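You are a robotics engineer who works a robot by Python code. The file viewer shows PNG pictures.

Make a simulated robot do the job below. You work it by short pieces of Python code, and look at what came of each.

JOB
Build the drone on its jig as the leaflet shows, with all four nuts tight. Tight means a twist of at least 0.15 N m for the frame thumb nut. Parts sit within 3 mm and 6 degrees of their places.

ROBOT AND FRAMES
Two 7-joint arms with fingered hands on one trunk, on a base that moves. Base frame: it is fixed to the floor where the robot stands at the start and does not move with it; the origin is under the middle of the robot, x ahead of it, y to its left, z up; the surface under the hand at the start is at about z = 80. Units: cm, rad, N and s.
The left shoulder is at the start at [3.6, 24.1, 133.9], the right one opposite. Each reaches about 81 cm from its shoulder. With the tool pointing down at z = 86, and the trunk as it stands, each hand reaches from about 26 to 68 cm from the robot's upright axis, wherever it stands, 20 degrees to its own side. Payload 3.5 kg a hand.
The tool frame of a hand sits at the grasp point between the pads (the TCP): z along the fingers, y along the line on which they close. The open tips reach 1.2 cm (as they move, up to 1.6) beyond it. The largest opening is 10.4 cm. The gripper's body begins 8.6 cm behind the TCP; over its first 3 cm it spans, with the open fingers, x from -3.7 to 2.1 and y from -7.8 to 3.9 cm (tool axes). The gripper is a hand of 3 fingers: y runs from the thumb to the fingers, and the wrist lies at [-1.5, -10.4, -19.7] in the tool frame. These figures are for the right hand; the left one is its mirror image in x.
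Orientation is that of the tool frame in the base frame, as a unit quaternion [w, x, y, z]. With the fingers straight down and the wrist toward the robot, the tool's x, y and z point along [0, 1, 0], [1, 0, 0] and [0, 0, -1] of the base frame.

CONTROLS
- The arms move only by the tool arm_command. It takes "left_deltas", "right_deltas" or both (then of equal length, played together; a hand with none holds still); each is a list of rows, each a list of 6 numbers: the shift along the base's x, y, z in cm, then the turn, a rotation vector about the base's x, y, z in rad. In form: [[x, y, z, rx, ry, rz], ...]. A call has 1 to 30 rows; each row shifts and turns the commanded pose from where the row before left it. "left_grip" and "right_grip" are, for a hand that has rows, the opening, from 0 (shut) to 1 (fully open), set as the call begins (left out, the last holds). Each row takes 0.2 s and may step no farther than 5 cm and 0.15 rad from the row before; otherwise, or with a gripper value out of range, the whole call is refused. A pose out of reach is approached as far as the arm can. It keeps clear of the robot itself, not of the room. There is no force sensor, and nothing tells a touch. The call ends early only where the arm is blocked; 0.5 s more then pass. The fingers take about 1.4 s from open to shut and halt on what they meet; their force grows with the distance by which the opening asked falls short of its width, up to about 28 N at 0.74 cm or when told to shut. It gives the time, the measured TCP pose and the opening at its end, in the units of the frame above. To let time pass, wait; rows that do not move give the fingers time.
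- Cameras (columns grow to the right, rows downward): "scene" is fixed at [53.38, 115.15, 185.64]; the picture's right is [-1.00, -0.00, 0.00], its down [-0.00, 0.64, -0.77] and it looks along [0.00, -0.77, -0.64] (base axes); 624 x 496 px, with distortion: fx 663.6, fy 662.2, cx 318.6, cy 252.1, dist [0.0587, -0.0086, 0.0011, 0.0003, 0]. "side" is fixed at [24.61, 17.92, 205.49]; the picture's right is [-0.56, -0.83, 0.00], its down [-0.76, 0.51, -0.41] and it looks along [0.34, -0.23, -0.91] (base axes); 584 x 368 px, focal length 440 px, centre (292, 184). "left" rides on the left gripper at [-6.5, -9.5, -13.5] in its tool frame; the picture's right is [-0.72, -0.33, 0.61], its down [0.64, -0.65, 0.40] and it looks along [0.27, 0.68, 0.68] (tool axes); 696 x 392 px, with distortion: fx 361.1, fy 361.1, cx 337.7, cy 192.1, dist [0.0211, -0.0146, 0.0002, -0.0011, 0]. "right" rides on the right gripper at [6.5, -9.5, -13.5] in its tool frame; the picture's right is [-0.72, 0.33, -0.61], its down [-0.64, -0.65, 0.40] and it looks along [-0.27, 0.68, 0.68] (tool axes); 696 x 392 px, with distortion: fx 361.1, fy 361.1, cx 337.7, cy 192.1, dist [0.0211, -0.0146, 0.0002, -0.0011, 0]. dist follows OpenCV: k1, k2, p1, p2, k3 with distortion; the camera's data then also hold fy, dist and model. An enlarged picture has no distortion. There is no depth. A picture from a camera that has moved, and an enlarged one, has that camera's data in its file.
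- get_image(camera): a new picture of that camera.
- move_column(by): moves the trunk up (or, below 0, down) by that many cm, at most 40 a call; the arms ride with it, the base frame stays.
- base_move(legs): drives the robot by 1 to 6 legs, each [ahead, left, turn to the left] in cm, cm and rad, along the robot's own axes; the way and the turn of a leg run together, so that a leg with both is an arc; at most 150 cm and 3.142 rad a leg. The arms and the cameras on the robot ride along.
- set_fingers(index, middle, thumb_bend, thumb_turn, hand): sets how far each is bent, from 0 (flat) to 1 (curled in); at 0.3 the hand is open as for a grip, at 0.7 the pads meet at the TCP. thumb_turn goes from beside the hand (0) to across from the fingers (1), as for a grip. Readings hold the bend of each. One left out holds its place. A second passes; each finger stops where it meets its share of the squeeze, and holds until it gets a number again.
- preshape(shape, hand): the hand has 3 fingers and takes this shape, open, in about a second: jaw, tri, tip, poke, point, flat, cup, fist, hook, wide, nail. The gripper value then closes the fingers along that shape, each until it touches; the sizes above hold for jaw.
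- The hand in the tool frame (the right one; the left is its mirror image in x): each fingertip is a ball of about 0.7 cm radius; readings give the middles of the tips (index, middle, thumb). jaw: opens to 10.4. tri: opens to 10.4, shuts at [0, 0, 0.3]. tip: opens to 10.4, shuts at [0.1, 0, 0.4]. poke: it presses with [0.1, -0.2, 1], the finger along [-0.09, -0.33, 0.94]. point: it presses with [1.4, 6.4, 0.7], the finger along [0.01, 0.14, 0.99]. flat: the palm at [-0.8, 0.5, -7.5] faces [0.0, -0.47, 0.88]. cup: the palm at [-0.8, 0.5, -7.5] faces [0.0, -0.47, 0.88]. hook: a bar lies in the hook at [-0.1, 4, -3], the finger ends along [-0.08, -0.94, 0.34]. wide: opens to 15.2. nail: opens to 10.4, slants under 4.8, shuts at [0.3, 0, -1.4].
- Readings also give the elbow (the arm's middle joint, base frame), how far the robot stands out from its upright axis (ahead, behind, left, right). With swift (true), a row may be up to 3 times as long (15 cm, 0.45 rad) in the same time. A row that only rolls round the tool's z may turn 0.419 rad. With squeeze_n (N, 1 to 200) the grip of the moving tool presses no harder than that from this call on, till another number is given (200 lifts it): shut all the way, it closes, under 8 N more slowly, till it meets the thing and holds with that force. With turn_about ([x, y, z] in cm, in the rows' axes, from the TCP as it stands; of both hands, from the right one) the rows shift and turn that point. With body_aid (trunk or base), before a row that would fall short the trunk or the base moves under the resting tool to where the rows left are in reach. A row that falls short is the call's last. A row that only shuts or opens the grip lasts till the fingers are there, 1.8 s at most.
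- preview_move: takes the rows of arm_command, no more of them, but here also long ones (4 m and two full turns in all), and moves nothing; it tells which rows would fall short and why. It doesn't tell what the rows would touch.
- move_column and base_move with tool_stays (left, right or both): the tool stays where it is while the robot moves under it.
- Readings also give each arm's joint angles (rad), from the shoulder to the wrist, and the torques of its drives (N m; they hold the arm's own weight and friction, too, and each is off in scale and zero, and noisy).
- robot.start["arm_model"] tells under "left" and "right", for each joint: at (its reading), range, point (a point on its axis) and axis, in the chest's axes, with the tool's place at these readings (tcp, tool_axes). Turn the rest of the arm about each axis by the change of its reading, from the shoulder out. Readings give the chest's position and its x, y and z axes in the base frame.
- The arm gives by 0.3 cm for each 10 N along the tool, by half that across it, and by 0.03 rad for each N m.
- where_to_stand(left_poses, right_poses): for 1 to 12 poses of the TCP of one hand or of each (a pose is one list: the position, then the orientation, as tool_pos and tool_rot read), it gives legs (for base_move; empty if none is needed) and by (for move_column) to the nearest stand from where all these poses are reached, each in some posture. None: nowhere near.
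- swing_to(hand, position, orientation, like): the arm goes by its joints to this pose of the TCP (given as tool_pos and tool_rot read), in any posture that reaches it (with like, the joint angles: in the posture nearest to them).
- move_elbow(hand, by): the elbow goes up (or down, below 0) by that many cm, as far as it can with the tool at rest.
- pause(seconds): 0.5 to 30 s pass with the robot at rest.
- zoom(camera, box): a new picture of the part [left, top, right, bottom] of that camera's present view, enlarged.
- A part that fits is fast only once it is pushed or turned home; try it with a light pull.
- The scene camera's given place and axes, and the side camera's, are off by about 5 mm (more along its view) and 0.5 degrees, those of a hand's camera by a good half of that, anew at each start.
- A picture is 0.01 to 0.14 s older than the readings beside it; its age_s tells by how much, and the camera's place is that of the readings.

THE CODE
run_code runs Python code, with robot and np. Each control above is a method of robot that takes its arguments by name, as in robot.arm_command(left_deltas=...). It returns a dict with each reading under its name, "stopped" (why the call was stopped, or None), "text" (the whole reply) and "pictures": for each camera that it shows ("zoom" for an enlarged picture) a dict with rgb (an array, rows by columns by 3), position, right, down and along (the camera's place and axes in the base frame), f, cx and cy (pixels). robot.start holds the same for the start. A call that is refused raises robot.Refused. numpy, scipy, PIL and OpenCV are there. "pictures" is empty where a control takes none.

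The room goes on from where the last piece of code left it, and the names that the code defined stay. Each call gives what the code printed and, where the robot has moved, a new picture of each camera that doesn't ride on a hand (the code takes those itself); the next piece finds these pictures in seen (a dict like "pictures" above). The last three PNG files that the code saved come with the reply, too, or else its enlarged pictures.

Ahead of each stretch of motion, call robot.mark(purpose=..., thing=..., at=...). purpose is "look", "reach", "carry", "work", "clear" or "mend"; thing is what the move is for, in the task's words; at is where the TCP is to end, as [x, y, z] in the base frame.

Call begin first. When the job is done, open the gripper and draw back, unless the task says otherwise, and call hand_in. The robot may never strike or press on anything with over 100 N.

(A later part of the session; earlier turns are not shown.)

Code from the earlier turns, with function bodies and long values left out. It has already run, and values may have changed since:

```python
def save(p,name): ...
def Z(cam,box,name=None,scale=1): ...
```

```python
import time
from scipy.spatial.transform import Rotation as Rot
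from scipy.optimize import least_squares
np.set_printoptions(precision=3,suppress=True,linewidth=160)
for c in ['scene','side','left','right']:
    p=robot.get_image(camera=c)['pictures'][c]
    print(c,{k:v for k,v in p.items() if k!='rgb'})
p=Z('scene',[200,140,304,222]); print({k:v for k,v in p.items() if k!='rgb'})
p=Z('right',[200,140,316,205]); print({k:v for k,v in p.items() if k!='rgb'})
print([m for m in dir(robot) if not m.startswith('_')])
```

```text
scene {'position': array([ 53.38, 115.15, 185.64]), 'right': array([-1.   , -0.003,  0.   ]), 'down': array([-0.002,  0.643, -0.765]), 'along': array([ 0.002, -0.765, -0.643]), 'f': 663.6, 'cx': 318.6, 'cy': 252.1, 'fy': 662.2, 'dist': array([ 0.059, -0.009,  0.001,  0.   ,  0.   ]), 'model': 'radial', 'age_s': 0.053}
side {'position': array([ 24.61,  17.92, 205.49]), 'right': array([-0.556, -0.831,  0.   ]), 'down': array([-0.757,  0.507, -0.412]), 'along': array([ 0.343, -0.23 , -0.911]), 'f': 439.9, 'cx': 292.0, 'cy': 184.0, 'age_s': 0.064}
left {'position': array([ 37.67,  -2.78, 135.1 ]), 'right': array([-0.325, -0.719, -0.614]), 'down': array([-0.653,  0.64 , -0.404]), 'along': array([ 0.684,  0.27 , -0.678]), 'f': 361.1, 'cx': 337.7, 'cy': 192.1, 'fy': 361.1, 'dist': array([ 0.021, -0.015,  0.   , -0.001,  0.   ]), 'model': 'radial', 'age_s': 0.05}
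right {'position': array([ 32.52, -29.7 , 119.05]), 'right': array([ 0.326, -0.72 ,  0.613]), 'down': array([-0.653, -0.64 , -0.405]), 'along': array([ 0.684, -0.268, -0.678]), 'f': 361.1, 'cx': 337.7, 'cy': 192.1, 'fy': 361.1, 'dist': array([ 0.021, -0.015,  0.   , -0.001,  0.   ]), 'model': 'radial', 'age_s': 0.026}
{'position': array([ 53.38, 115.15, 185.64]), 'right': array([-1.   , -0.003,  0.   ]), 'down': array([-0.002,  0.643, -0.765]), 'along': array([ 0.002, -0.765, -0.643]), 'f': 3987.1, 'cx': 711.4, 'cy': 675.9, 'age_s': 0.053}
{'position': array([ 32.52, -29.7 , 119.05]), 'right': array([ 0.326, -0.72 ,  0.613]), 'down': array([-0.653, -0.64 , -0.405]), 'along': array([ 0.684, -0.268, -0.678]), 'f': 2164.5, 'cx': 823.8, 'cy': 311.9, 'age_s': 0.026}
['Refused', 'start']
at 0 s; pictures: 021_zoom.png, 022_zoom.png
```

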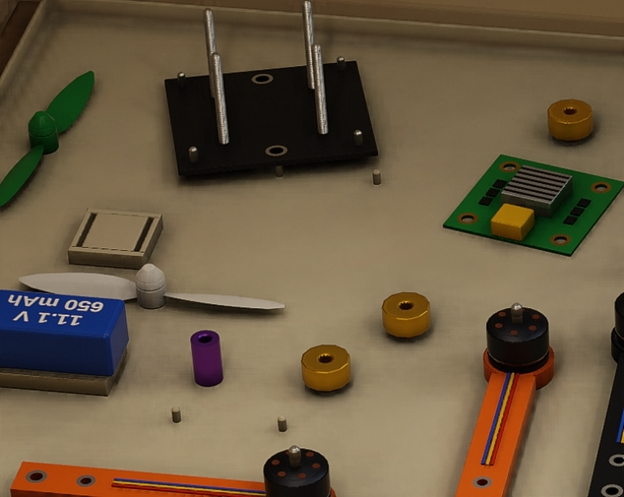

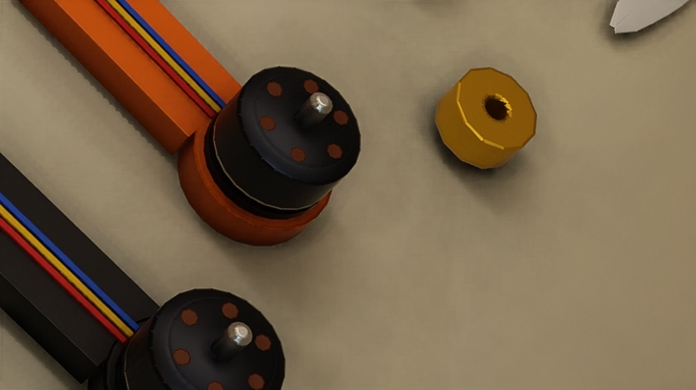

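```python
lib = r'''
import numpy as np, cv2, pickle
from PIL import Image, ImageDraw
from scipy.spatial.transform import Rotation as Rot
from scipy.optimize import least_squares
def q2R(q): return Rot.from_quat([q[1],q[2],q[3],q[0]]).as_matrix()
def R2q(R):
    q=Rot.from_matrix(R).as_quat(); return [float(q[3]),float(q[0]),float(q[1]),float(q[2])]
def rv(v): return Rot.from_rotvec(v).as_matrix()
def ortho(R):
    u,s,vt=np.linalg.svd(R); return u@vt
CAL={'scene':np.zeros(6),'side':np.zeros(6),'left':np.zeros(6),'right':np.zeros(6)}
def campose(p,cal=None):
    R=ortho(np.array([p['right'],p['down'],p['along']],float).T); c=np.array(p['position'],float)
    if 'Rc' in p: R=p['Rc']; c=p['pc']
    k=(cal or CAL)[p['cam']]
    return R@rv(k[3:]), c+R@k[:3]
def proj(p,P,cal=None):
    R,c=campose(p,cal); X=(np.asarray(P,float)-c)@R
    x=X[...,0]/X[...,2]; y=X[...,1]/X[...,2]
    if 'dist' in p:
        k1,k2,p1,p2,k3=p['dist']; r2=x*x+y*y; s=1+k1*r2+k2*r2*r2+k3*r2**3
        x,y=x*s+2*p1*x*y+p2*(r2+2*x*x), y*s+p1*(r2+2*y*y)+2*p2*x*y
    return np.stack([p['f']*x+p['cx'],p.get('fy',p['f'])*y+p['cy']],-1)
def ray(p,uv,cal=None):
    R,c=campose(p,cal); uv=np.asarray(uv,float)
    x=(uv[...,0]-p['cx'])/p['f']; y=(uv[...,1]-p['cy'])/p.get('fy',p['f'])
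    if 'dist' in p:
        k1,k2,p1,p2,k3=p['dist']; x0,y0=x,y
        for i in range(20):
            r2=x*x+y*y; s=1+k1*r2+k2*r2*r2+k3*r2**3
            x,y=(x0-2*p1*x*y-p2*(r2+2*x*x))/s,(y0-p1*(r2+2*y*y)-2*p2*x*y)/s
    d=np.stack([x,y,np.ones_like(x)],-1)@R.T
    return c,d/np.linalg.norm(d,axis=-1,keepdims=True)
def onz(p,uv,z,cal=None):
    c,d=ray(p,uv,cal); return c+d*((z-c[2])/d[...,2])[...,None]
def tri(obs,cal=None,w=True):
    rs=[ray(p,uv,cal) for p,uv in obs]; W=np.ones(len(rs))
    for it in range(2):
        A=np.zeros((3,3)); b=np.zeros(3)
        for (c,d),wi in zip(rs,W):
            M=(np.eye(3)-np.outer(d,d))*wi; A+=M; b+=M@c
        P=np.linalg.solve(A,b)
        if w: W=np.array([(p['f']/np.linalg.norm(P-c))**2 for (p,uv),(c,d) in zip(obs,rs)]); W=np.minimum(W,50**2)
    return P,np.array([np.linalg.norm(np.cross(P-c,d)) for c,d in rs])
'''
open('lib.py','w').write(lib); exec(lib)
def Z(cam,box,name=None,scale=1):
    r=robot.zoom(camera=cam,box=[float(b) for b in box]); p=dict(r['pictures']['zoom']); p['cam']=cam
    if name:
        im=Image.fromarray(p['rgb'])
        if scale!=1: im=im.resize((int(im.width*scale),int(im.height*scale)),Image.LANCZOS)
        im.save(name)
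    return p
def G(cam):
    p=dict(robot.get_image(camera=cam)['pictures'][cam]); p['cam']=cam; return p
s1=Z('scene',[155,130,285,250]); s2=Z('scene',[270,135,400,255]); s3=Z('scene',[220,240,380,365])
d1=Z('side',[275,75,435,175]); d2=Z('side',[295,140,455,240]); d3=Z('side',[320,185,480,285])
print(s1['position'].tolist(),s1['right'].tolist(),G('right')['position'].tolist(),G('right')['right'].tolist())
rough={
'bp_h1':[(s1,(818,188)),(d1,(818,254))],'bp_h2':[(s1,(837,287)),(d1,(710,345))],
'bp_s1':[(s1,(745,95)),(d1,(782,177))],'bp_s2':[(s1,(880,83)),(d1,(864,241))],'bp_s3':[(s1,(756,154)),(d1,(713,234))],'bp_s4':[(s1,(895,143)),(d1,(795,299))],
'bp_c1':[(s1,(684,189)),(d1,(753,181))],'bp_c2':[(s1,(947,164)),(d1,(911,305))],'bp_c3':[(s1,(703,318)),(d1,(618,296))],'bp_c4':[(s1,(977,289)),(d1,(777,424))],
'peg_a':[(s1,(976,315)),(d1,(753,441))],'peg_b':[(s1,(699,644)),(d1,(307,528))],'peg_c':[(s1,(846,656)),(d1,(357,614))],
'o1_h1':[(s1,(507,736)),(d1,(139,493))],'o1_h2':[(s1,(575,742)),(d1,(161,532))],'o1_m':[(s1,(864,699)),(d1,(260,677))],
'o2_h1':[(s2,(160,746)),(d2,(194,376))],'o2_h2':[(s2,(173,703)),(d2,(240,354))],'o2_m':[(s2,(220,462)),(d2,(442,237))],
'k1_h1':[(s2,(351,715)),(d2,(307,464))],'k1_h2':[(s2,(360,672)),(d2,(352,441))],'k1_m':[(s2,(398,434)),(d2,(556,320))],
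'k2_h1':[(s2,(928,840)),(d3,(263,565))],'k2_h2':[(s2,(936,796)),(d3,(313,542))],'k2_m':[(s2,(974,548)),(d3,(535,427))],
'n1':[(s1,(905,574)),(d1,(445,597))],'n2':[(s1,(1016,500)),(d1,(567,606))],'n3':[(s2,(293,192)),(d1,(962,537))],'n4':[(s2,(331,776)),(d2,(229,497))],
'sp1':[(s1,(740,546)),(d1,(382,493))],'sp2':[(s1,(924,813)),(d2,(64,300))],'sp3':[(s2,(408,360)),(d2,(671,261))],
'e1':[(s2,(210,268)),(d1,(860,537))],'e2':[(s2,(336,296)),(d1,(892,631))],'e3':[(s2,(152,339)),(d1,(756,556))],'e4':[(s2,(281,369)),(d1,(787,651))],
'tp1':[(s2,(571,243)),(d2,(909,266))],'tp2':[(s2,(707,254)),(d2,(971,359))],'tp3':[(s2,(552,319)),(d2,(813,311))],'tp4':[(s2,(691,330)),(d2,(874,404))],
'fc1':[(s2,(642,530)),(d2,(622,519))],'fc2':[(s2,(732,507)),(d2,(689,558))],'fc3':[(s2,(774,562)),(d2,(652,618))],'fc4':[(s2,(684,586)),(d2,(585,579))],
'g1':[(s1,(514,237)),(d1,(590,143))],'g2':[(s2,(1011,400)),(d3,(765,338))],'w1':[(s1,(663,447)),(d1,(450,380))],
'b1':[(s1,(452,479)),(d1,(303,303))],'b2':[(s1,(630,492)),(d1,(364,400))],'b3':[(s1,(612,545)),(d1,(308,425))],'b4':[(s1,(431,531)),(d1,(248,326))],
}
RP={}
for k,o in rough.items():
    P,e=tri([(p,np.array(uv)/2) for p,uv in o]); RP[k]=P; print(k,P,e)
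save(G('side'),'a.png')
```

```text
[53.38, 115.15, 185.64] [-1.0, -0.0026, 0.0] [32.52, -29.7, 119.05] [0.3256, -0.7201, 0.6128]
bp_h1 [ 76.236 -55.17   81.175] [0.14  0.238]
bp_h2 [ 74.871 -47.684  81.765] [0.147 0.252]
bp_s1 [ 78.33  -53.6    85.944] [0.151 0.252]
bp_s2 [ 73.653 -54.511  85.897] [0.152 0.25 ]
bp_s3 [ 77.449 -48.899  86.389] [0.151 0.253]
bp_s4 [ 72.758 -49.808  86.303] [0.184 0.303]
bp_c1 [ 81.086 -55.241  81.091] [0.152 0.263]
bp_c2 [ 71.739 -57.013  81.064] [0.151 0.251]
bp_c3 [ 79.357 -45.912  81.617] [0.129 0.226]
bp_c4 [ 69.983 -47.646  81.709] [0.14  0.237]
peg_a [ 69.947 -46.308  81.506] [0.149 0.253]
peg_b [ 77.554 -27.34   81.242] [0.113 0.21 ]
peg_c [ 72.791 -26.66   81.283] [0.133 0.244]
o1_h1 [ 82.995 -22.07   81.531] [0.117 0.228]
o1_h2 [ 80.829 -21.779  81.519] [0.117 0.227]
o1_m [ 71.505 -20.479  84.19 ] [0.127 0.236]
o2_h1 [ 64.008 -19.472  81.536] [0.109 0.2  ]
o2_h2 [ 63.72  -21.655  81.555] [0.124 0.225]
o2_m [ 62.535 -30.985  84.222] [0.121 0.206]
k1_h1 [ 58.133 -21.056  81.547] [0.118 0.212]
k1_h2 [ 57.899 -23.2    81.613] [0.123 0.217]
k1_m [ 56.829 -32.583  84.231] [0.137 0.228]
k2_h1 [ 40.488 -14.851  81.543] [0.11  0.193]
k2_h2 [ 40.12  -17.047  81.514] [0.118 0.204]
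k2_m [ 38.543 -26.269  84.24 ] [0.152 0.245]
n1 [ 71.092 -30.053  82.066] [0.108 0.193]
n2 [ 67.754 -34.152  82.138] [0.118 0.205]
n3 [ 60.823 -50.53   82.2  ] [0.136 0.221]
n4 [ 58.644 -17.388  81.991] [0.102 0.186]
sp1 [ 76.429 -30.467  82.884] [0.129 0.234]
sp2 [ 69.447 -16.553  82.805] [0.125 0.237]
sp3 [ 56.616 -38.848  82.931] [0.151 0.247]
e1 [ 63.662 -47.432  81.033] [0.141 0.233]
e2 [ 59.225 -45.598  81.077] [0.152 0.25 ]
e3 [ 65.476 -43.045  80.979] [0.144 0.242]
e4 [ 61.008 -41.225  80.98 ] [0.164 0.275]
tp1 [ 51.06  -47.552  81.998] [0.145 0.23 ]
tp2 [ 46.33  -46.908  81.959] [0.136 0.213]
tp3 [ 51.739 -42.833  81.943] [0.132 0.212]
tp4 [ 47.014 -42.195  81.927] [0.144 0.229]
fc1 [ 48.873 -30.199  82.102] [0.099 0.165]
fc2 [ 45.951 -31.347  82.217] [0.128 0.21 ]
fc3 [ 44.724 -28.499  82.088] [0.17 0.28]
fc4 [ 47.618 -27.345  81.96 ] [0.141 0.237]
g1 [ 86.234 -49.351  82.734] [0.124 0.219]
g2 [ 36.512 -36.843  82.689] [0.128 0.2  ]
w1 [ 79.588 -36.476  82.638] [0.107 0.193]
b1 [ 85.953 -32.865  83.826] [0.103 0.192]
b2 [ 80.137 -32.112  83.893] [0.19  0.345]
b3 [ 80.444 -29.355  83.762] [0.228 0.421]
b4 [ 86.305 -30.159  83.689] [0.146 0.275]
at 0 s; pictures: a.png
```

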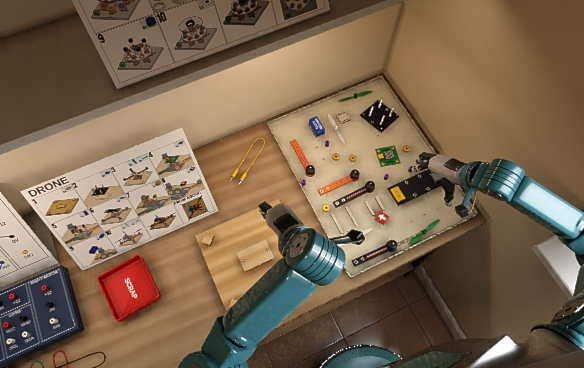

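```python
Z('scene',[300,60,404,143],'a.png',2)
Z('right',[310,110,470,230],'b.png',1.5)
Z('scene',[380,130,624,496],'c.png',2)
```

```text
at 0 s; pictures: a.png, b.png, c.png
```

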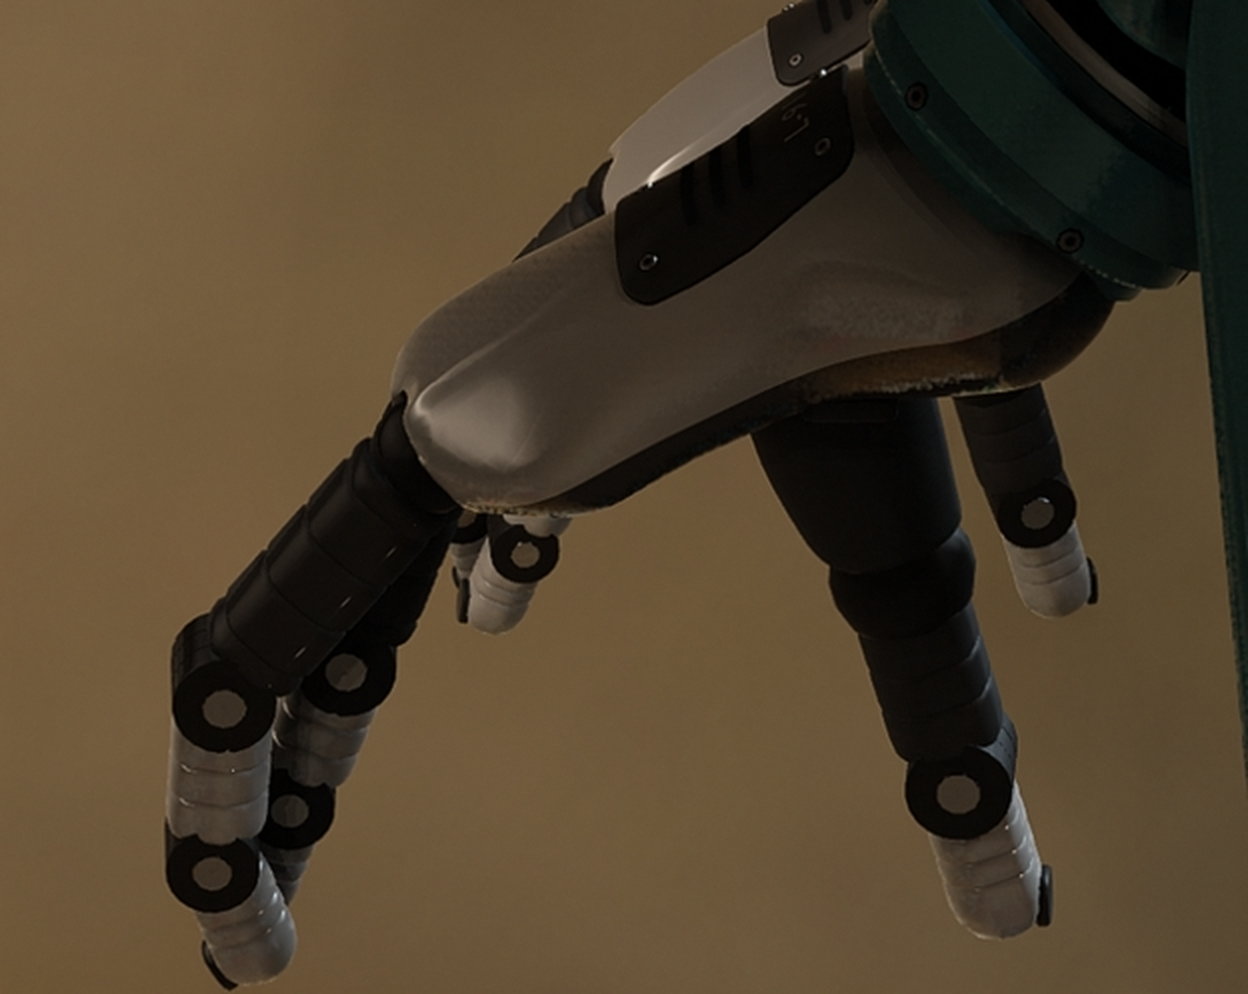

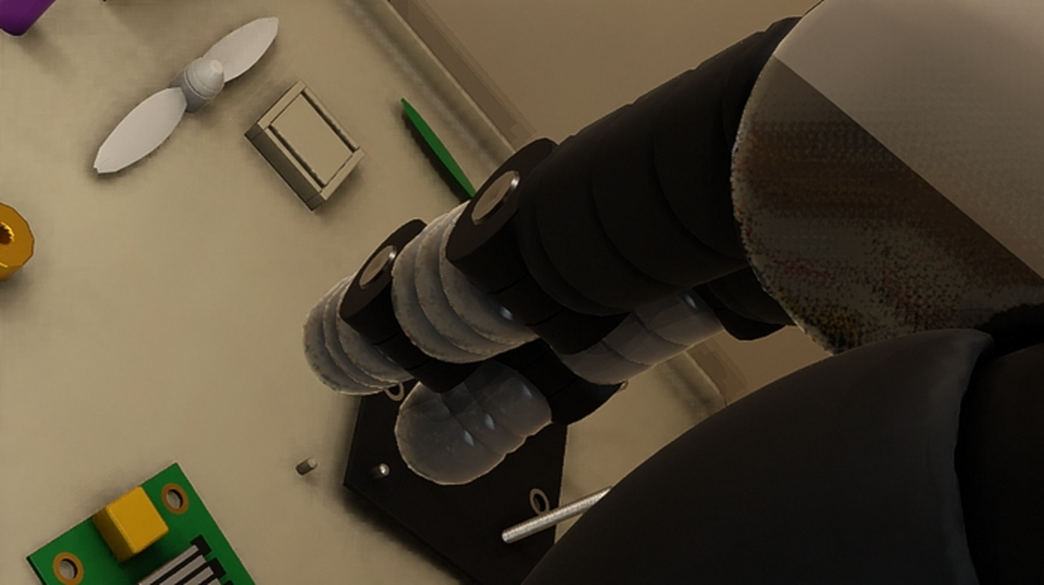

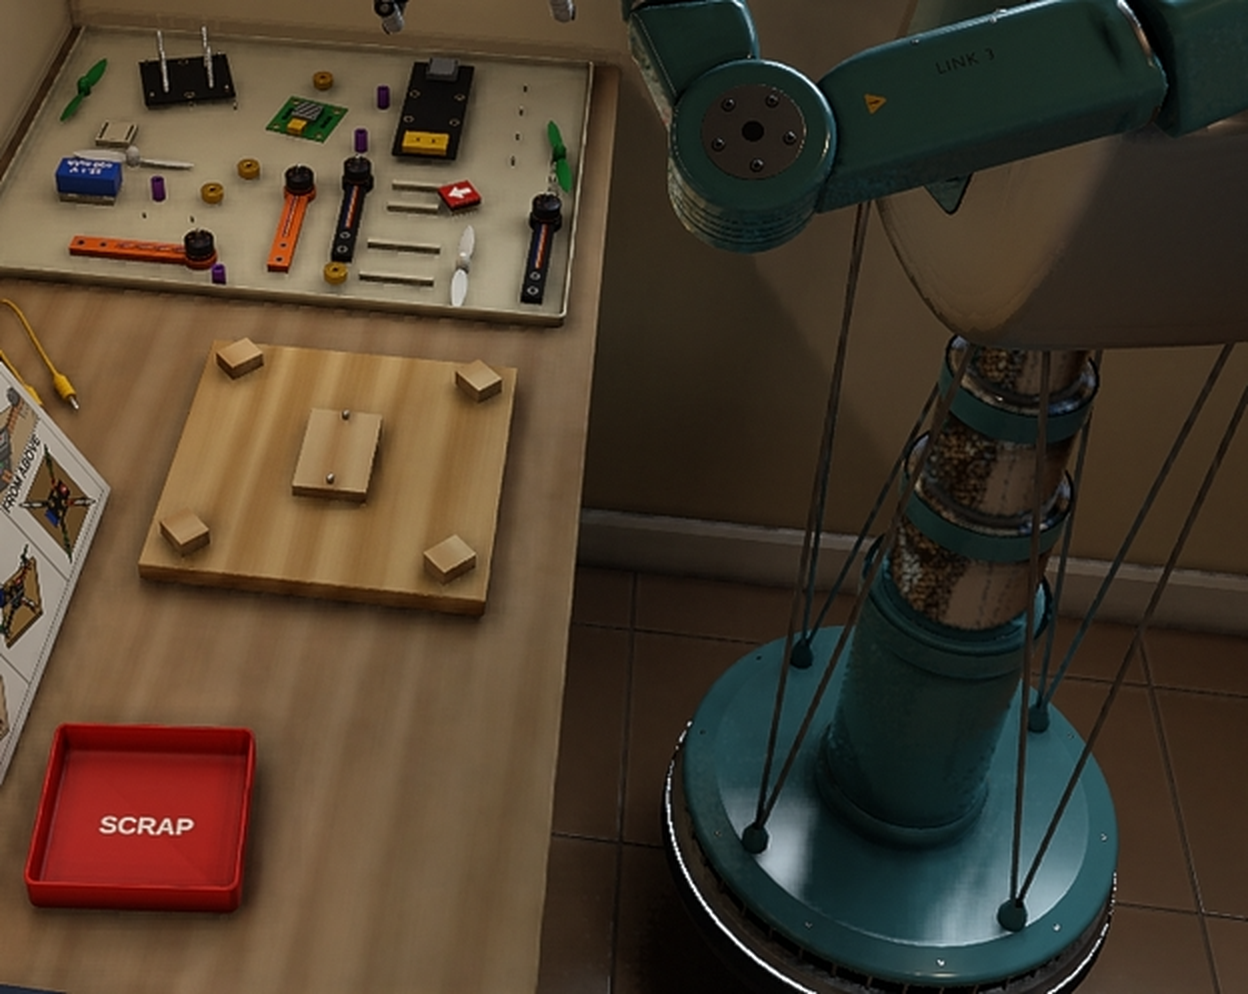

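```python
S0=G('scene'); D0=G('side'); L0=G('left'); R0=G('right')
for uv in [(404,155),(398,250),(385,400),(376,490)]: print('edge',onz(S0,uv,80.3))
for uv in [(203,138),(160,232)]: print('wall',onz(S0,uv,80.3))
for uv in [(382,72),(485,225),(130,170),(400,268)]: print('side',onz(D0,uv,80.3))
for k,uv in dict(p1=(650,330),p2=(605,513),c1=(273,124),c2=(1139,204),c3=(1049,868),c4=(57,763)).items(): print(k,onz(s3,np.array(uv)/2,83.5 if k[0]=='p' else 82))
# shelf front edge: planes from both cameras
def plane(p,a,b):
    c,d1_=ray(p,a); c,d2_=ray(p,b); n=np.cross(d1_,d2_); return c,n/np.linalg.norm(n)
c1,n1=plane(S0,(0,287),(215,0)); c2,n2=plane(D0,(0,149),(400,0))
for y in (-60,-30,0,30):
    A=np.array([n1,n2,[0,1,0]]); print('shelf',np.linalg.solve(A,[n1@c1,n2@c2,y]))
Q0=q2R([0,.70711,.70711,0])
def RY(yaw_deg,tilt=None):
    R=rv([0,0,np.radians(yaw_deg)])@Q0
    return R
def pose(P,R): return [float(x) for x in P]+R2q(R)
for P,yaw in [((75.5,-51.4,85),-10),((86,-49.3,82.5),0),((86,-49.3,82.5),-30),((83,-31,83),-7),((83,-31,83),83),((56,4,88),0)]:
    r=robot.where_to_stand(right_poses=[pose(P,RY(yaw))]); print(P,yaw,r['text'])
im=Image.fromarray(S0['rgb']).resize((1248,992),Image.LANCZOS); im.save('a.png')
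```

```text
edge [ 28.367 -55.322  80.3  ]
edge [ 34.065 -11.025  80.3  ]
edge [40.69  34.547 80.3  ]
edge [43.682 53.446 80.3  ]
wall [ 89.593 -65.024  80.3  ]
wall [ 94.192 -18.057  80.3  ]
side [ 90.105 -64.202  80.3  ]
side [ 28.312 -54.192  80.3  ]
side [104.343  26.32   80.3  ]
side [ 32.405 -24.679  80.3  ]
p1 [57.123  3.917 83.5  ]
p2 [58.23  11.488 83.5  ]
c1 [69.029 -7.098 82.   ]
c2 [42.437 -3.409 82.   ]
c3 [46.206 23.266 82.   ]
c4 [72.837 19.589 82.   ]
shelf [110.74  -60.     88.732]
shelf [117.172 -30.     86.185]
shelf [123.605   0.     83.639]
shelf [130.037  30.     81.092]
(75.5, -51.4, 85) -10 legs: [[7.5, -15.0, 0.0]]
by: -30.0
(86, -49.3, 82.5) 0 legs: [[7.5, -22.5, 0.0], [0.0, 0.0, 0.524]]
by: -30.0
(86, -49.3, 82.5) -30 legs: [[7.5, -22.5, 0.0], [0.0, 0.0, 0.524]]
by: -30.0
(83, -31, 83) -7 legs: [[7.5, -7.5, 0.0], [0.0, 0.0, 0.262]]
by: -30.0
(83, -31, 83) 83 legs: [[7.5, -22.5, 0.0], [0.0, 0.0, 0.524]]
by: -30.0
(56, 4, 88) 0 legs: [[0.0, 0.0, 0.262]]
by: -10.0
at 0 s; pictures: scene, side, a.png
```

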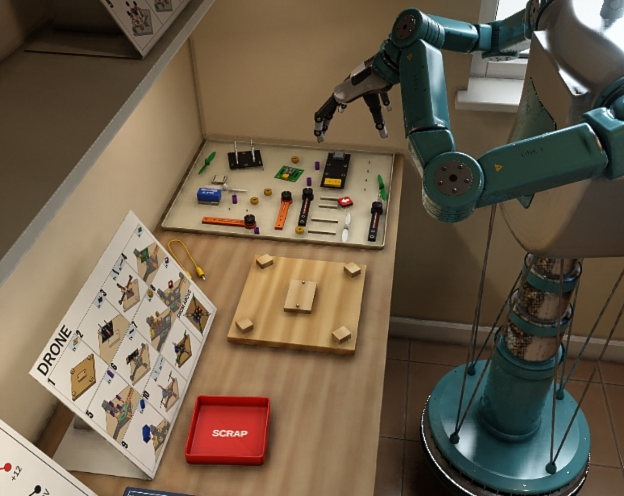

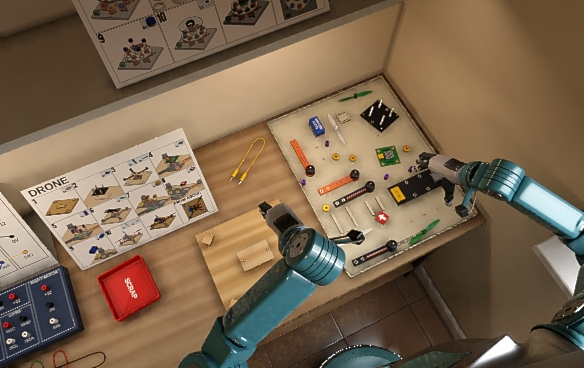

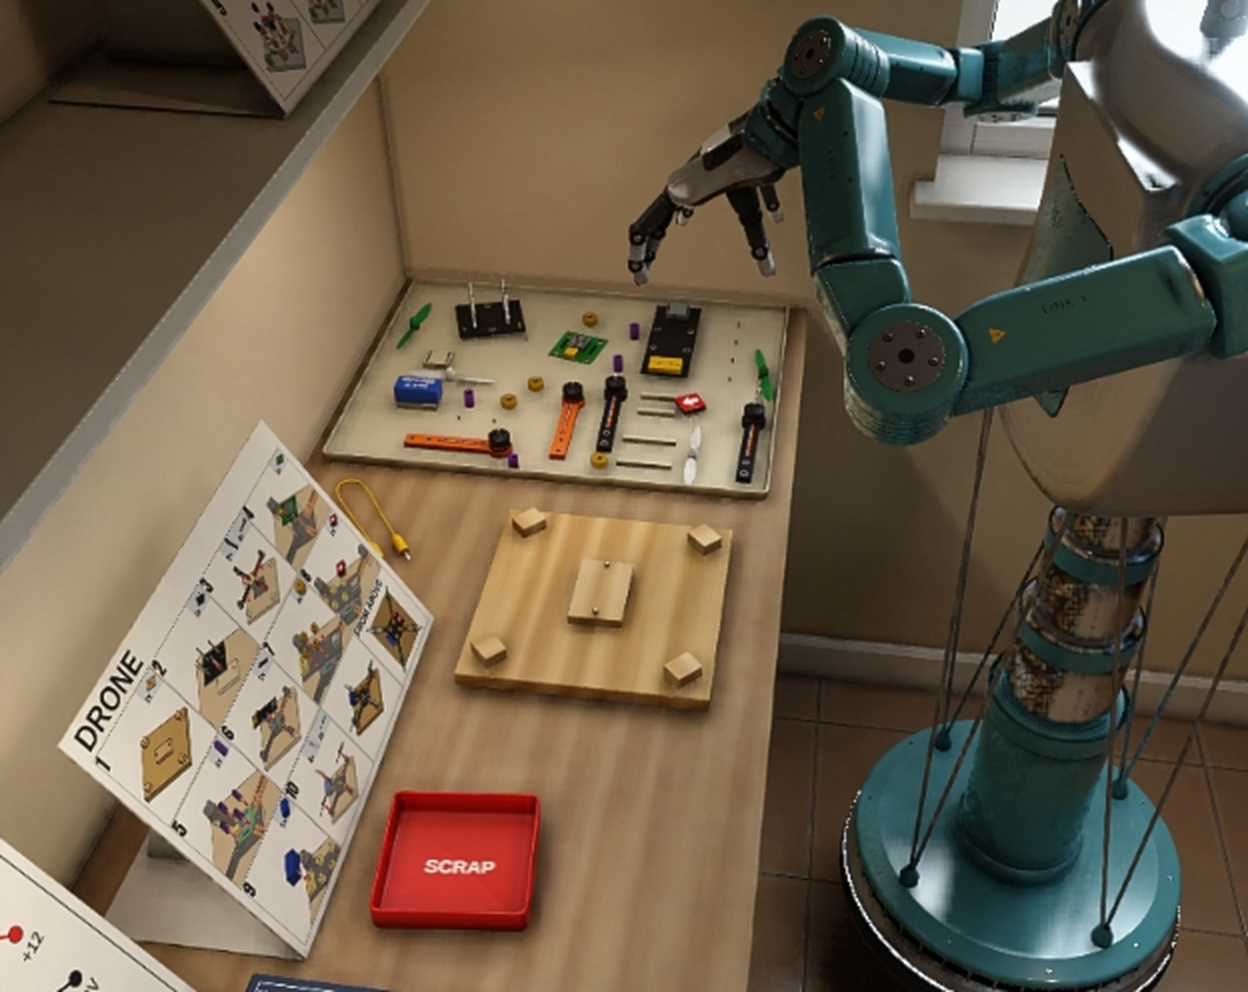

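```python
lib2=r'''
Q0=np.array([[0,1,0],[1,0,0],[0,0,-1.]])
def RY(yaw): return rv([0,0,np.radians(yaw)])@Q0
def pose(P,R): return [float(x) for x in P]+R2q(R)
def yaw_of(R): return float(np.degrees(np.arctan2(R[1,1],R[0,1])))
AM=robot.start['arm_model']
def rod(a,t):
    K=np.array([[0,-a[2],a[1]],[a[2],0,-a[0]],[-a[1],a[0],0]]); return np.eye(3)+np.sin(t)*K+(1-np.cos(t))*K@K
_A={h:(np.array(AM[h]['at']),np.array(AM[h]['point']),np.array(AM[h]['axis'])/np.linalg.norm(AM[h]['axis'],axis=1)[:,None],np.array(AM[h]['tcp']),ortho(np.array(AM[h]['tool_axes']).T),np.array(AM[h]['range'])) for h in AM}
def fk(h,q,chest=None):
    at,pt,ax,tcp,TR,rg=_A[h]
    R=np.eye(3); t=np.zeros(3)
    if chest is not None: R,t=chest[0].copy(),np.array(chest[1],float)
    pts=[];axs=[]
    for i in range(7):
        pts.append(R@pt[i]+t); axs.append(R@ax[i])
        Ri=rod(ax[i],q[i]-at[i]); t=t+R@(pt[i]-Ri@pt[i]); R=R@Ri
    return R@tcp+t,R@TR,np.array(pts),np.array(axs)
def ik(h,P,R,chest,q0,iters=100,wz=None,lim=0.02):
    rg=_A[h][5]; q=np.array(q0,float)
    for it in range(iters):
        p,Rt,pts,axs=fk(h,q,chest)
        e=np.r_[(P-p)/30,Rot.from_matrix(R@Rt.T).as_rotvec()]
        if np.linalg.norm(e)<2e-4: break
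        J=np.r_[np.cross(axs,p-pts).T/30,axs.T]
        W=np.ones(7)
        for k in range(3):
            Jw=J*W; dq=Jw.T@np.linalg.solve(Jw@Jw.T+1e-3*np.eye(6),e)
            bad=((q+dq>rg[:,1]-lim)&(dq>0))|((q+dq<rg[:,0]+lim)&(dq<0))
            if not (bad&(W>0)).any(): break
            W[bad]=0
        dq*=min(1,0.4/max(1e-9,np.abs(dq).max())); q=np.clip(q+dq,rg[:,0]+lim,rg[:,1]-lim)
    return q,np.linalg.norm(e)
def stand_chest(x,y,th,dz,pitch=0.0456):
    Rz=rv([0,0,np.radians(th)]); return (Rz@rv([0,pitch,0]),np.array([x,y,0])+Rz@np.array([1.71,0,133.96+dz]))
def chest_of(r): return (ortho(np.array(r['chest axes']).T),np.array(r['chest position']))
def UV(P):
    a=np.radians(8.0); P=np.asarray(P); return np.stack([P[...,0]*np.cos(a)-P[...,1]*np.sin(a),P[...,0]*np.sin(a)+P[...,1]*np.cos(a)],-1)
'''
open('lib2.py','w').write(lib2); exec(lib2)
st=robot.start
print(fk('right',st['right_joint angles'],chest_of(st)))
def ony(p,uv,y):
    c,d=ray(p,uv); return c+d*(y-c[1])/d[1]
print('shelf leaflet',tri([(S0,(142,58)),(D0,(118,88))]))
for uv in [(390,337),(560,365)]: P=onz(S0,uv,0); print('floor wall',P,UV(P))
for uv in [(500,210),(533,35),(520,135),(535,257)]: print('chest',ony(S0,uv,0),ony(S0,uv,10))
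for uv in [(455,440),(472,371),(553,469)]: print('anchor',onz(S0,uv,25),onz(S0,uv,20))
# leaflet corners
for a,b in [((132,211),(182,127)),((216,309),(218,211)),((152,478),(83,270)),((29,372),(22,191))]: P,e=tri([(S0,a),(D0,b)]); print('leaflet',P,e,UV(P))
# sill
for uv in [(456,92),(456,108),(470,76)]:
    c,d=ray(S0,uv)
    for v in (-52,-47):
        t=(v-UV(c)[1])/UV(d)[1]; print('sill',uv,v,c+t*d)
print('side sill',[tri([(S0,(456,92)),(D0,(531,247))])])
Z('side',[330,220,584,368],'a.png',2)
```

```text
(array([ 42.061, -35.963, 105.618]), array([[-0.001,  1.   , -0.001],
       [ 1.   ,  0.001,  0.002],
       [ 0.002, -0.001, -1.   ]]), array([[  3.708, -17.33 , 133.869],
       [  3.708, -24.03 , 133.869],
       [  3.976, -31.534, 128.812],
       [  7.463, -48.988, 117.105],
       [ 16.343, -46.633, 118.878],
       [ 31.622, -37.519, 125.347],
       [ 34.933, -37.505, 120.96 ]]), array([[ 0.   , -1.   ,  0.   ],
       [-0.999,  0.   , -0.052],
       [ 0.029, -0.829, -0.559],
       [-0.017, -0.559,  0.829],
       [ 0.807,  0.482,  0.342],
       [ 0.394, -0.87 ,  0.295],
       [ 0.601,  0.002, -0.799]]))
shelf leaflet (array([ 80.814,  17.02 , 142.229]), array([0.055, 0.073]))
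floor wall [ 26.94  -55.976   0.   ] [ 34.468 -51.682]
floor wall [-32.769 -42.921   0.   ] [-26.476 -47.064]
chest [ 14.853   0.    100.741] [ 18.199  10.    108.114]
chest [ 15.958   0.    138.975] [ 19.208  10.    143.028]
chest [ 14.212   0.    118.997] [ 17.613  10.    124.785]
chest [ 4.691 -0.    87.52 ] [ 8.92  10.    96.041]
anchor [15.523  5.759 25.   ] [14.344  2.354 20.   ]
anchor [  6.39 -18.95  25.  ] [  4.927 -23.124  20.   ]
anchor [-9.195 14.391 25.   ] [-11.142  11.255  20.   ]
leaflet [ 91.179   7.879 106.326] [0.249 0.423] [89.195 20.492]
leaflet [76.514 10.108 80.733] [0.029 0.053] [74.362 20.658]
leaflet [82.532 51.246 80.436] [0.003 0.008] [74.597 62.233]
leaflet [ 97.375  49.109 106.287] [0.02  0.059] [89.593 62.183]
sill (456, 92) -52 [ 15.833 -54.736 100.898]
sill (456, 92) -47 [ 16.915 -49.839 103.341]
sill (456, 108) -52 [ 15.185 -54.645  96.07 ]
sill (456, 108) -47 [ 16.286 -49.751  98.652]
sill (470, 76) -52 [ 12.798 -54.31  105.787]
sill (470, 76) -47 [ 13.968 -49.425 108.089]
side sill [(array([ 17.838, -44.615, 105.896]), array([0.228, 0.217]))]
at 0 s; pictures: a.png
```

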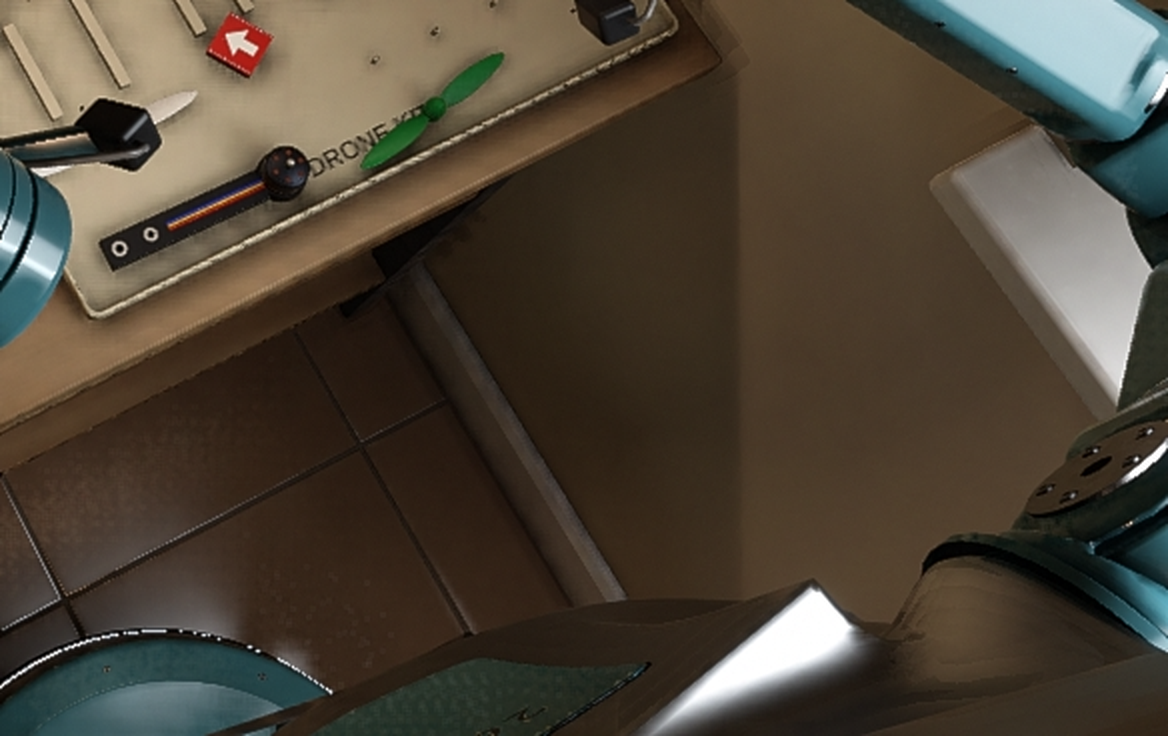

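```python
w1=Z('scene',[420,0,560,130],'a.png',1.5)
w2=Z('side',[470,160,584,330],'b.png',2)
w3=Z('scene',[370,290,500,400],'c.png',1.5)
```

```text
at 0 s; pictures: a.png, b.png, c.png
```

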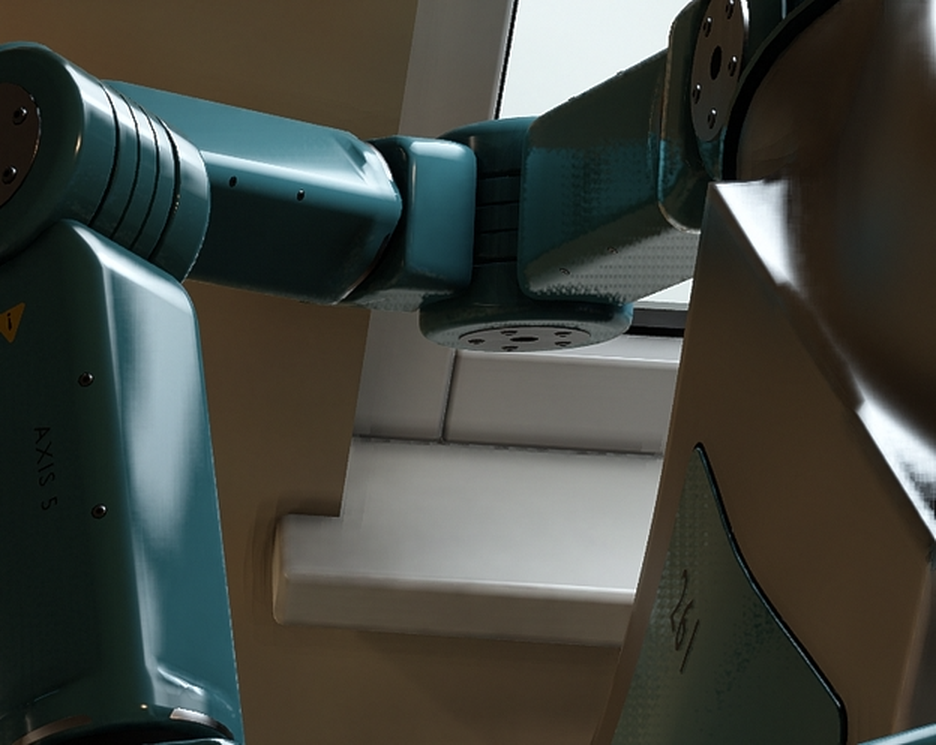

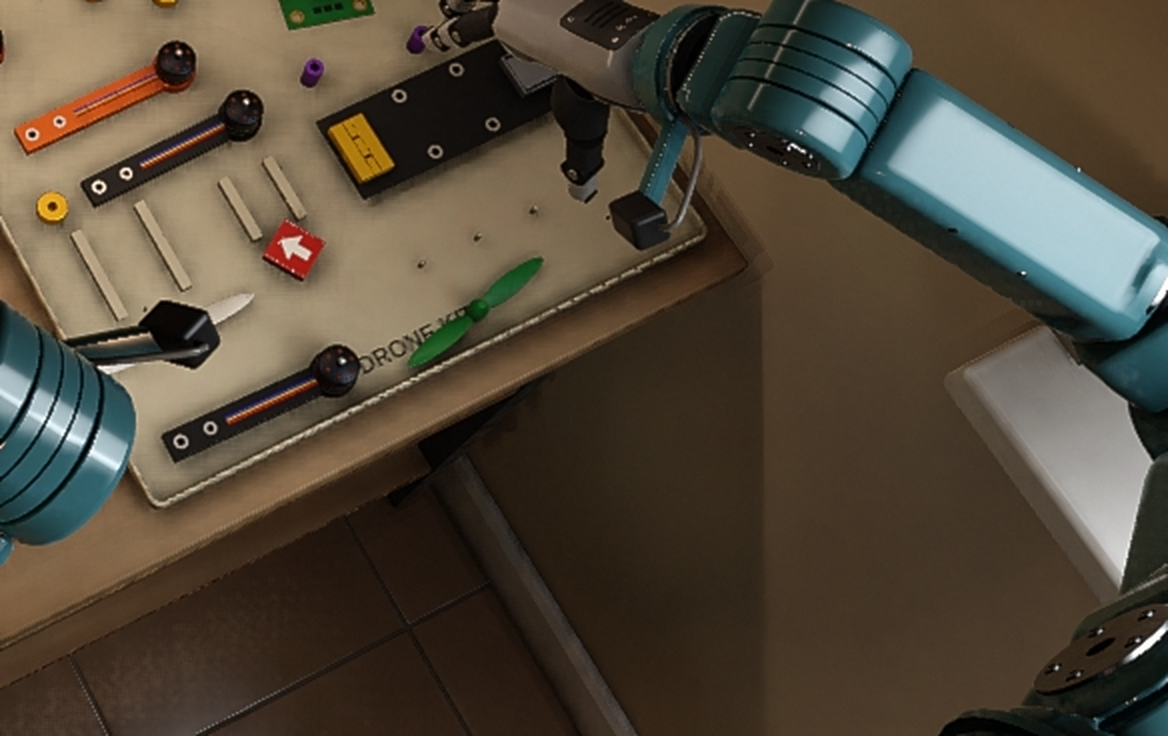

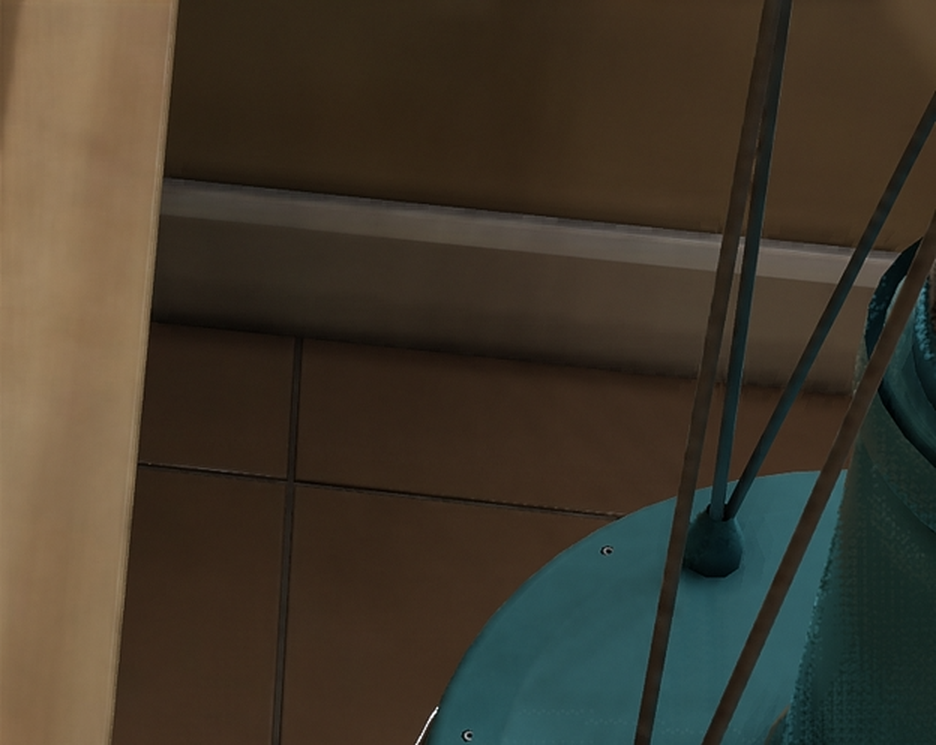

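```python
for a,b in [((288,578),(962,378)),((283,516),(1040,325)),((276,620),(945,384))]:
    P,e=tri([(w1,np.array(a)/1.5),(w2,np.array(b)/2)]); print(P,e,UV(P))
for uv in [(160,322),(690,378)]: P=onz(w3,np.array(uv)/1.5,0); print('base',P,UV(P))
for uv in [(342,517),(352,437),(660,456),(630,592)]: P=onz(w1,np.array(uv)/1.5,103); print('sill top',P,UV(P))
for uv in [(432,490),(580,730),(390,500),(405,505),(420,445)]: P=onz(w2,np.array(uv)/2,0); print('floor',P,UV(P))
P,e=tri([(s2,(1192/2,163/2)),(w2,(750/2,268/2))]); print('table corner',P,e,UV(P))
P,e=tri([(s1,(482/2,83/2)),(d1,(790/2,-5/2))]); print('table corner',P,e,UV(P))
```

```text
[ 16.377 -48.423 101.305] [0.048 0.15 ] [ 22.957 -45.673]
[ 15.859 -54.105 101.661] [0.137 0.426] [ 23.234 -51.371]
[ 16.525 -48.915  98.863] [0.033 0.105] [ 23.172 -46.139]
base [ 27.245 -55.791   0.   ] [ 34.745 -51.456]
base [ -1.518 -51.723   0.   ] [  5.696 -51.431]
sill top [ 13.567 -51.244 103.   ] [ 20.567 -48.857]
sill top [ 11.643 -59.789 103.   ] [ 19.851 -57.587]
sill top [ -2.929 -57.743 103.   ] [  5.136 -57.589]
sill top [  1.67  -43.795 103.   ] [  7.749 -43.136]
floor [ 31.846 -55.9     0.   ] [ 39.316 -50.924]
floor [  4.266 -52.367   0.   ] [ 11.513 -51.263]
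floor [ 33.541 -51.413   0.   ] [ 40.37  -46.245]
floor [ 32.219 -52.412   0.   ] [ 39.2   -47.417]
floor [ 36.381 -58.038   0.   ] [ 44.104 -52.41 ]
table corner [ 28.448 -55.395  80.383] [0.041 0.178] [ 35.88  -50.897]
table corner [ 89.523 -64.31   79.98 ] [0.07  0.122] [ 97.602 -51.225]
at 0 s; pictures: none, as the robot has not moved
```

```python
for h in ('right','left'):
    p,R,pts,axs=fk(h,np.zeros(7)); print(h,p,'\n',R,'\n',np.c_[pts,axs])
r=robot.preview_move(right_deltas=[[10,10,0,0,0,0],[0,20,-10,0,0,1.0]]); print(r)
r=robot.preview_move(right_deltas=[[40,0,-20,0,0,0]]); print(r)
```

```text
right [ -1.524 -22.544 -80.043] 
 [[ 0.     0.799 -0.602]
 [ 1.    -0.     0.   ]
 [ 0.    -0.602 -0.799]] 
 [[  2.    -17.35    0.      0.     -1.      0.   ]
 [  2.    -24.05    0.     -1.      0.      0.   ]
 [  2.003 -24.051  -9.053  -0.      0.     -1.   ]
 [  4.872 -24.051 -30.162  -0.     -1.     -0.   ]
 [  2.005 -24.048 -39.068  -0.      0.     -1.   ]
 [  2.001 -24.048 -57.998  -0.     -1.      0.   ]
 [  2.007 -24.05  -63.495  -0.      0.     -1.   ]]
left [ -1.53   22.524 -80.039] 
 [[-0.     0.799 -0.602]
 [ 1.     0.    -0.   ]
 [-0.    -0.602 -0.799]] 
 [[  2.     17.35    0.      0.     -1.      0.   ]
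 [  2.     24.05    0.      1.      0.     -0.   ]
 [  2.004  24.047  -9.048   0.      0.      1.   ]
 [  4.871  24.047 -30.159   0.     -1.      0.   ]
 [  1.993  24.045 -39.065   0.      0.      1.   ]
 [  1.992  24.043 -58.001   0.     -1.      0.   ]
 [  1.992  24.036 -63.499   0.      0.      1.   ]]
{'stopped': None, 'text': 'every row is in reach\nright fingertips at the last pose, as now bent (base frame): [[54.6, -0.9, 95.4], [56.1, -1.7, 95.3], [48.8, -11.0, 95.5]]', 'every row is in reach': '', 'right fingertips at the last pose, as now bent (base frame)': [[54.6, -0.9, 95.4], [56.1, -1.7, 95.3], [48.8, -11.0, 95.5]], 'pictures': {}}
{'stopped': None, 'text': 'right hand would fall short: row 1 (row 1: the arm is stretched; short by 17.3 cm and 0.0 rad; the last pose is in reach with the trunk moved by -40.0 cm; with body_aid the robot looks for a place from which the rows are in reach)\nright fingertips at the last pose, as now bent (base frame): [[87.8, -35.5, 85.4], [87.9, -37.2, 85.3], [76.1, -36.1, 85.5]]', 'right hand would fall short': 'row 1 (row 1: the arm is stretched; short by 17.3 cm and 0.0 rad; the last pose is in reach with the trunk moved by -40.0 cm; with body_aid the robot looks for a place from which the rows are in reach)', 'right fingertips at the last pose, as now bent (base frame)': [[87.8, -35.5, 85.4], [87.9, -37.2, 85.3], [76.1, -36.1, 85.5]], 'pictures': {}}
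at 0 s; pictures: scene, side
```

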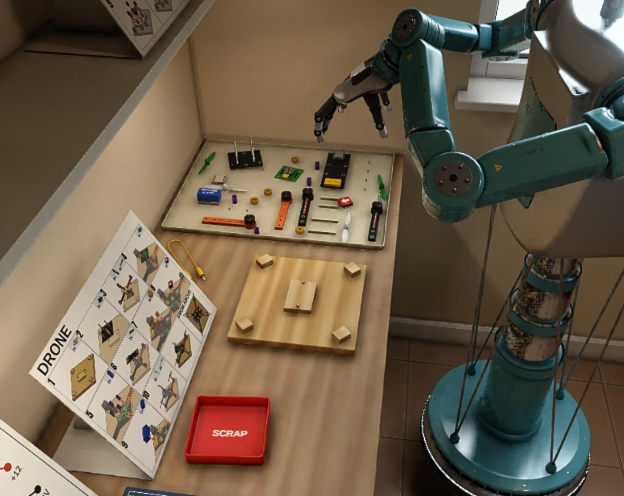

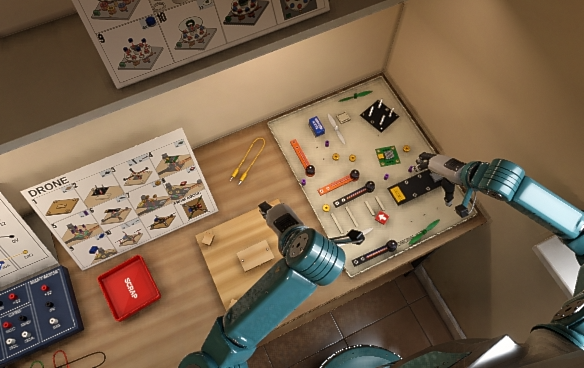

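```python
p0=np.array(st['right_tool_pos'])
for x in range(58,100,3):
    r=robot.preview_move(right_deltas=[list(np.array([x,-22.5,82.])-p0)+[0,0,0]]); print(x,r['text'].split('\n')[0][:230])
```

```text
58 every row is in reach
61 every row is in reach
64 right hand would fall short: row 1 (row 1: the arm is stretched; short by 1.2 cm and 0.0 rad; the last pose is in reach with the trunk moved by -10.0 cm; with body_aid the robot looks for a place from which the rows are in reach)
67 right hand would fall short: row 1 (row 1: the arm is stretched; short by 4.1 cm and 0.0 rad; the last pose is in reach with the trunk moved by -15.0 cm; with body_aid the robot looks for a place from which the rows are in reach)
70 right hand would fall short: row 1 (row 1: the arm is stretched; short by 6.8 cm and 0.0 rad; the last pose is in reach with the trunk moved by -20.0 cm; with body_aid the robot looks for a place from which the rows are in reach)
73 right hand would fall short: row 1 (row 1: the arm is stretched; short by 9.5 cm and 0.0 rad; the last pose is in reach with the trunk moved by -25.0 cm; with body_aid the robot looks for a place from which the rows are in reach)
76 right hand would fall short: row 1 (row 1: the arm is stretched; short by 12.4 cm and 0.0 rad; the last pose is in reach with the trunk moved by -30.0 cm; with body_aid the robot looks for a place from which the rows are in reach)
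79 right hand would fall short: row 1 (row 1: the arm is stretched; short by 15.1 cm and 0.0 rad; the last pose is in reach with the trunk moved by -35.0 cm; with body_aid the robot looks for a place from which the rows are in reach)
82 right hand would fall short: row 1 (row 1: the arm is stretched; short by 18.0 cm and 0.0 rad; the last pose is in reach with the trunk moved by -35.0 cm; with body_aid the robot looks for a place from which the rows are in reach)
85 right hand would fall short: row 1 (row 1: the arm is stretched; short by 20.7 cm and 0.0 rad; the last pose is in reach with the trunk moved by -40.0 cm; with body_aid the robot looks for a place from which the rows are in reach)
88 right hand would fall short: row 1 (row 1: the arm is stretched; short by 23.5 cm and 0.0 rad; no clear posture reaches the last pose from here; it does with the base 20.0 cm ahead and 0.0 to the left and the trunk moved by -15.0;
91 right hand would fall short: row 1 (row 1: the arm is stretched; short by 26.3 cm and 0.0 rad; no clear posture reaches the last pose from here; it does with the base 20.0 cm ahead and 0.0 to the left and the trunk moved by -30.0;
94 right hand would fall short: row 1 (row 1: the arm is stretched; short by 29.1 cm and 0.0 rad; no clear posture reaches the last pose from here; it does with the base 20.0 cm ahead and 0.0 to the left and the trunk moved by -30.0;
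97 right hand would fall short: row 1 (row 1: the arm is stretched; short by 31.9 cm and 0.0 rad; no clear posture reaches the last pose from here; it does with the base 20.0 cm ahead and 0.0 to the left and the trunk moved by -30.0;
at 0 s; pictures: scene, side
```

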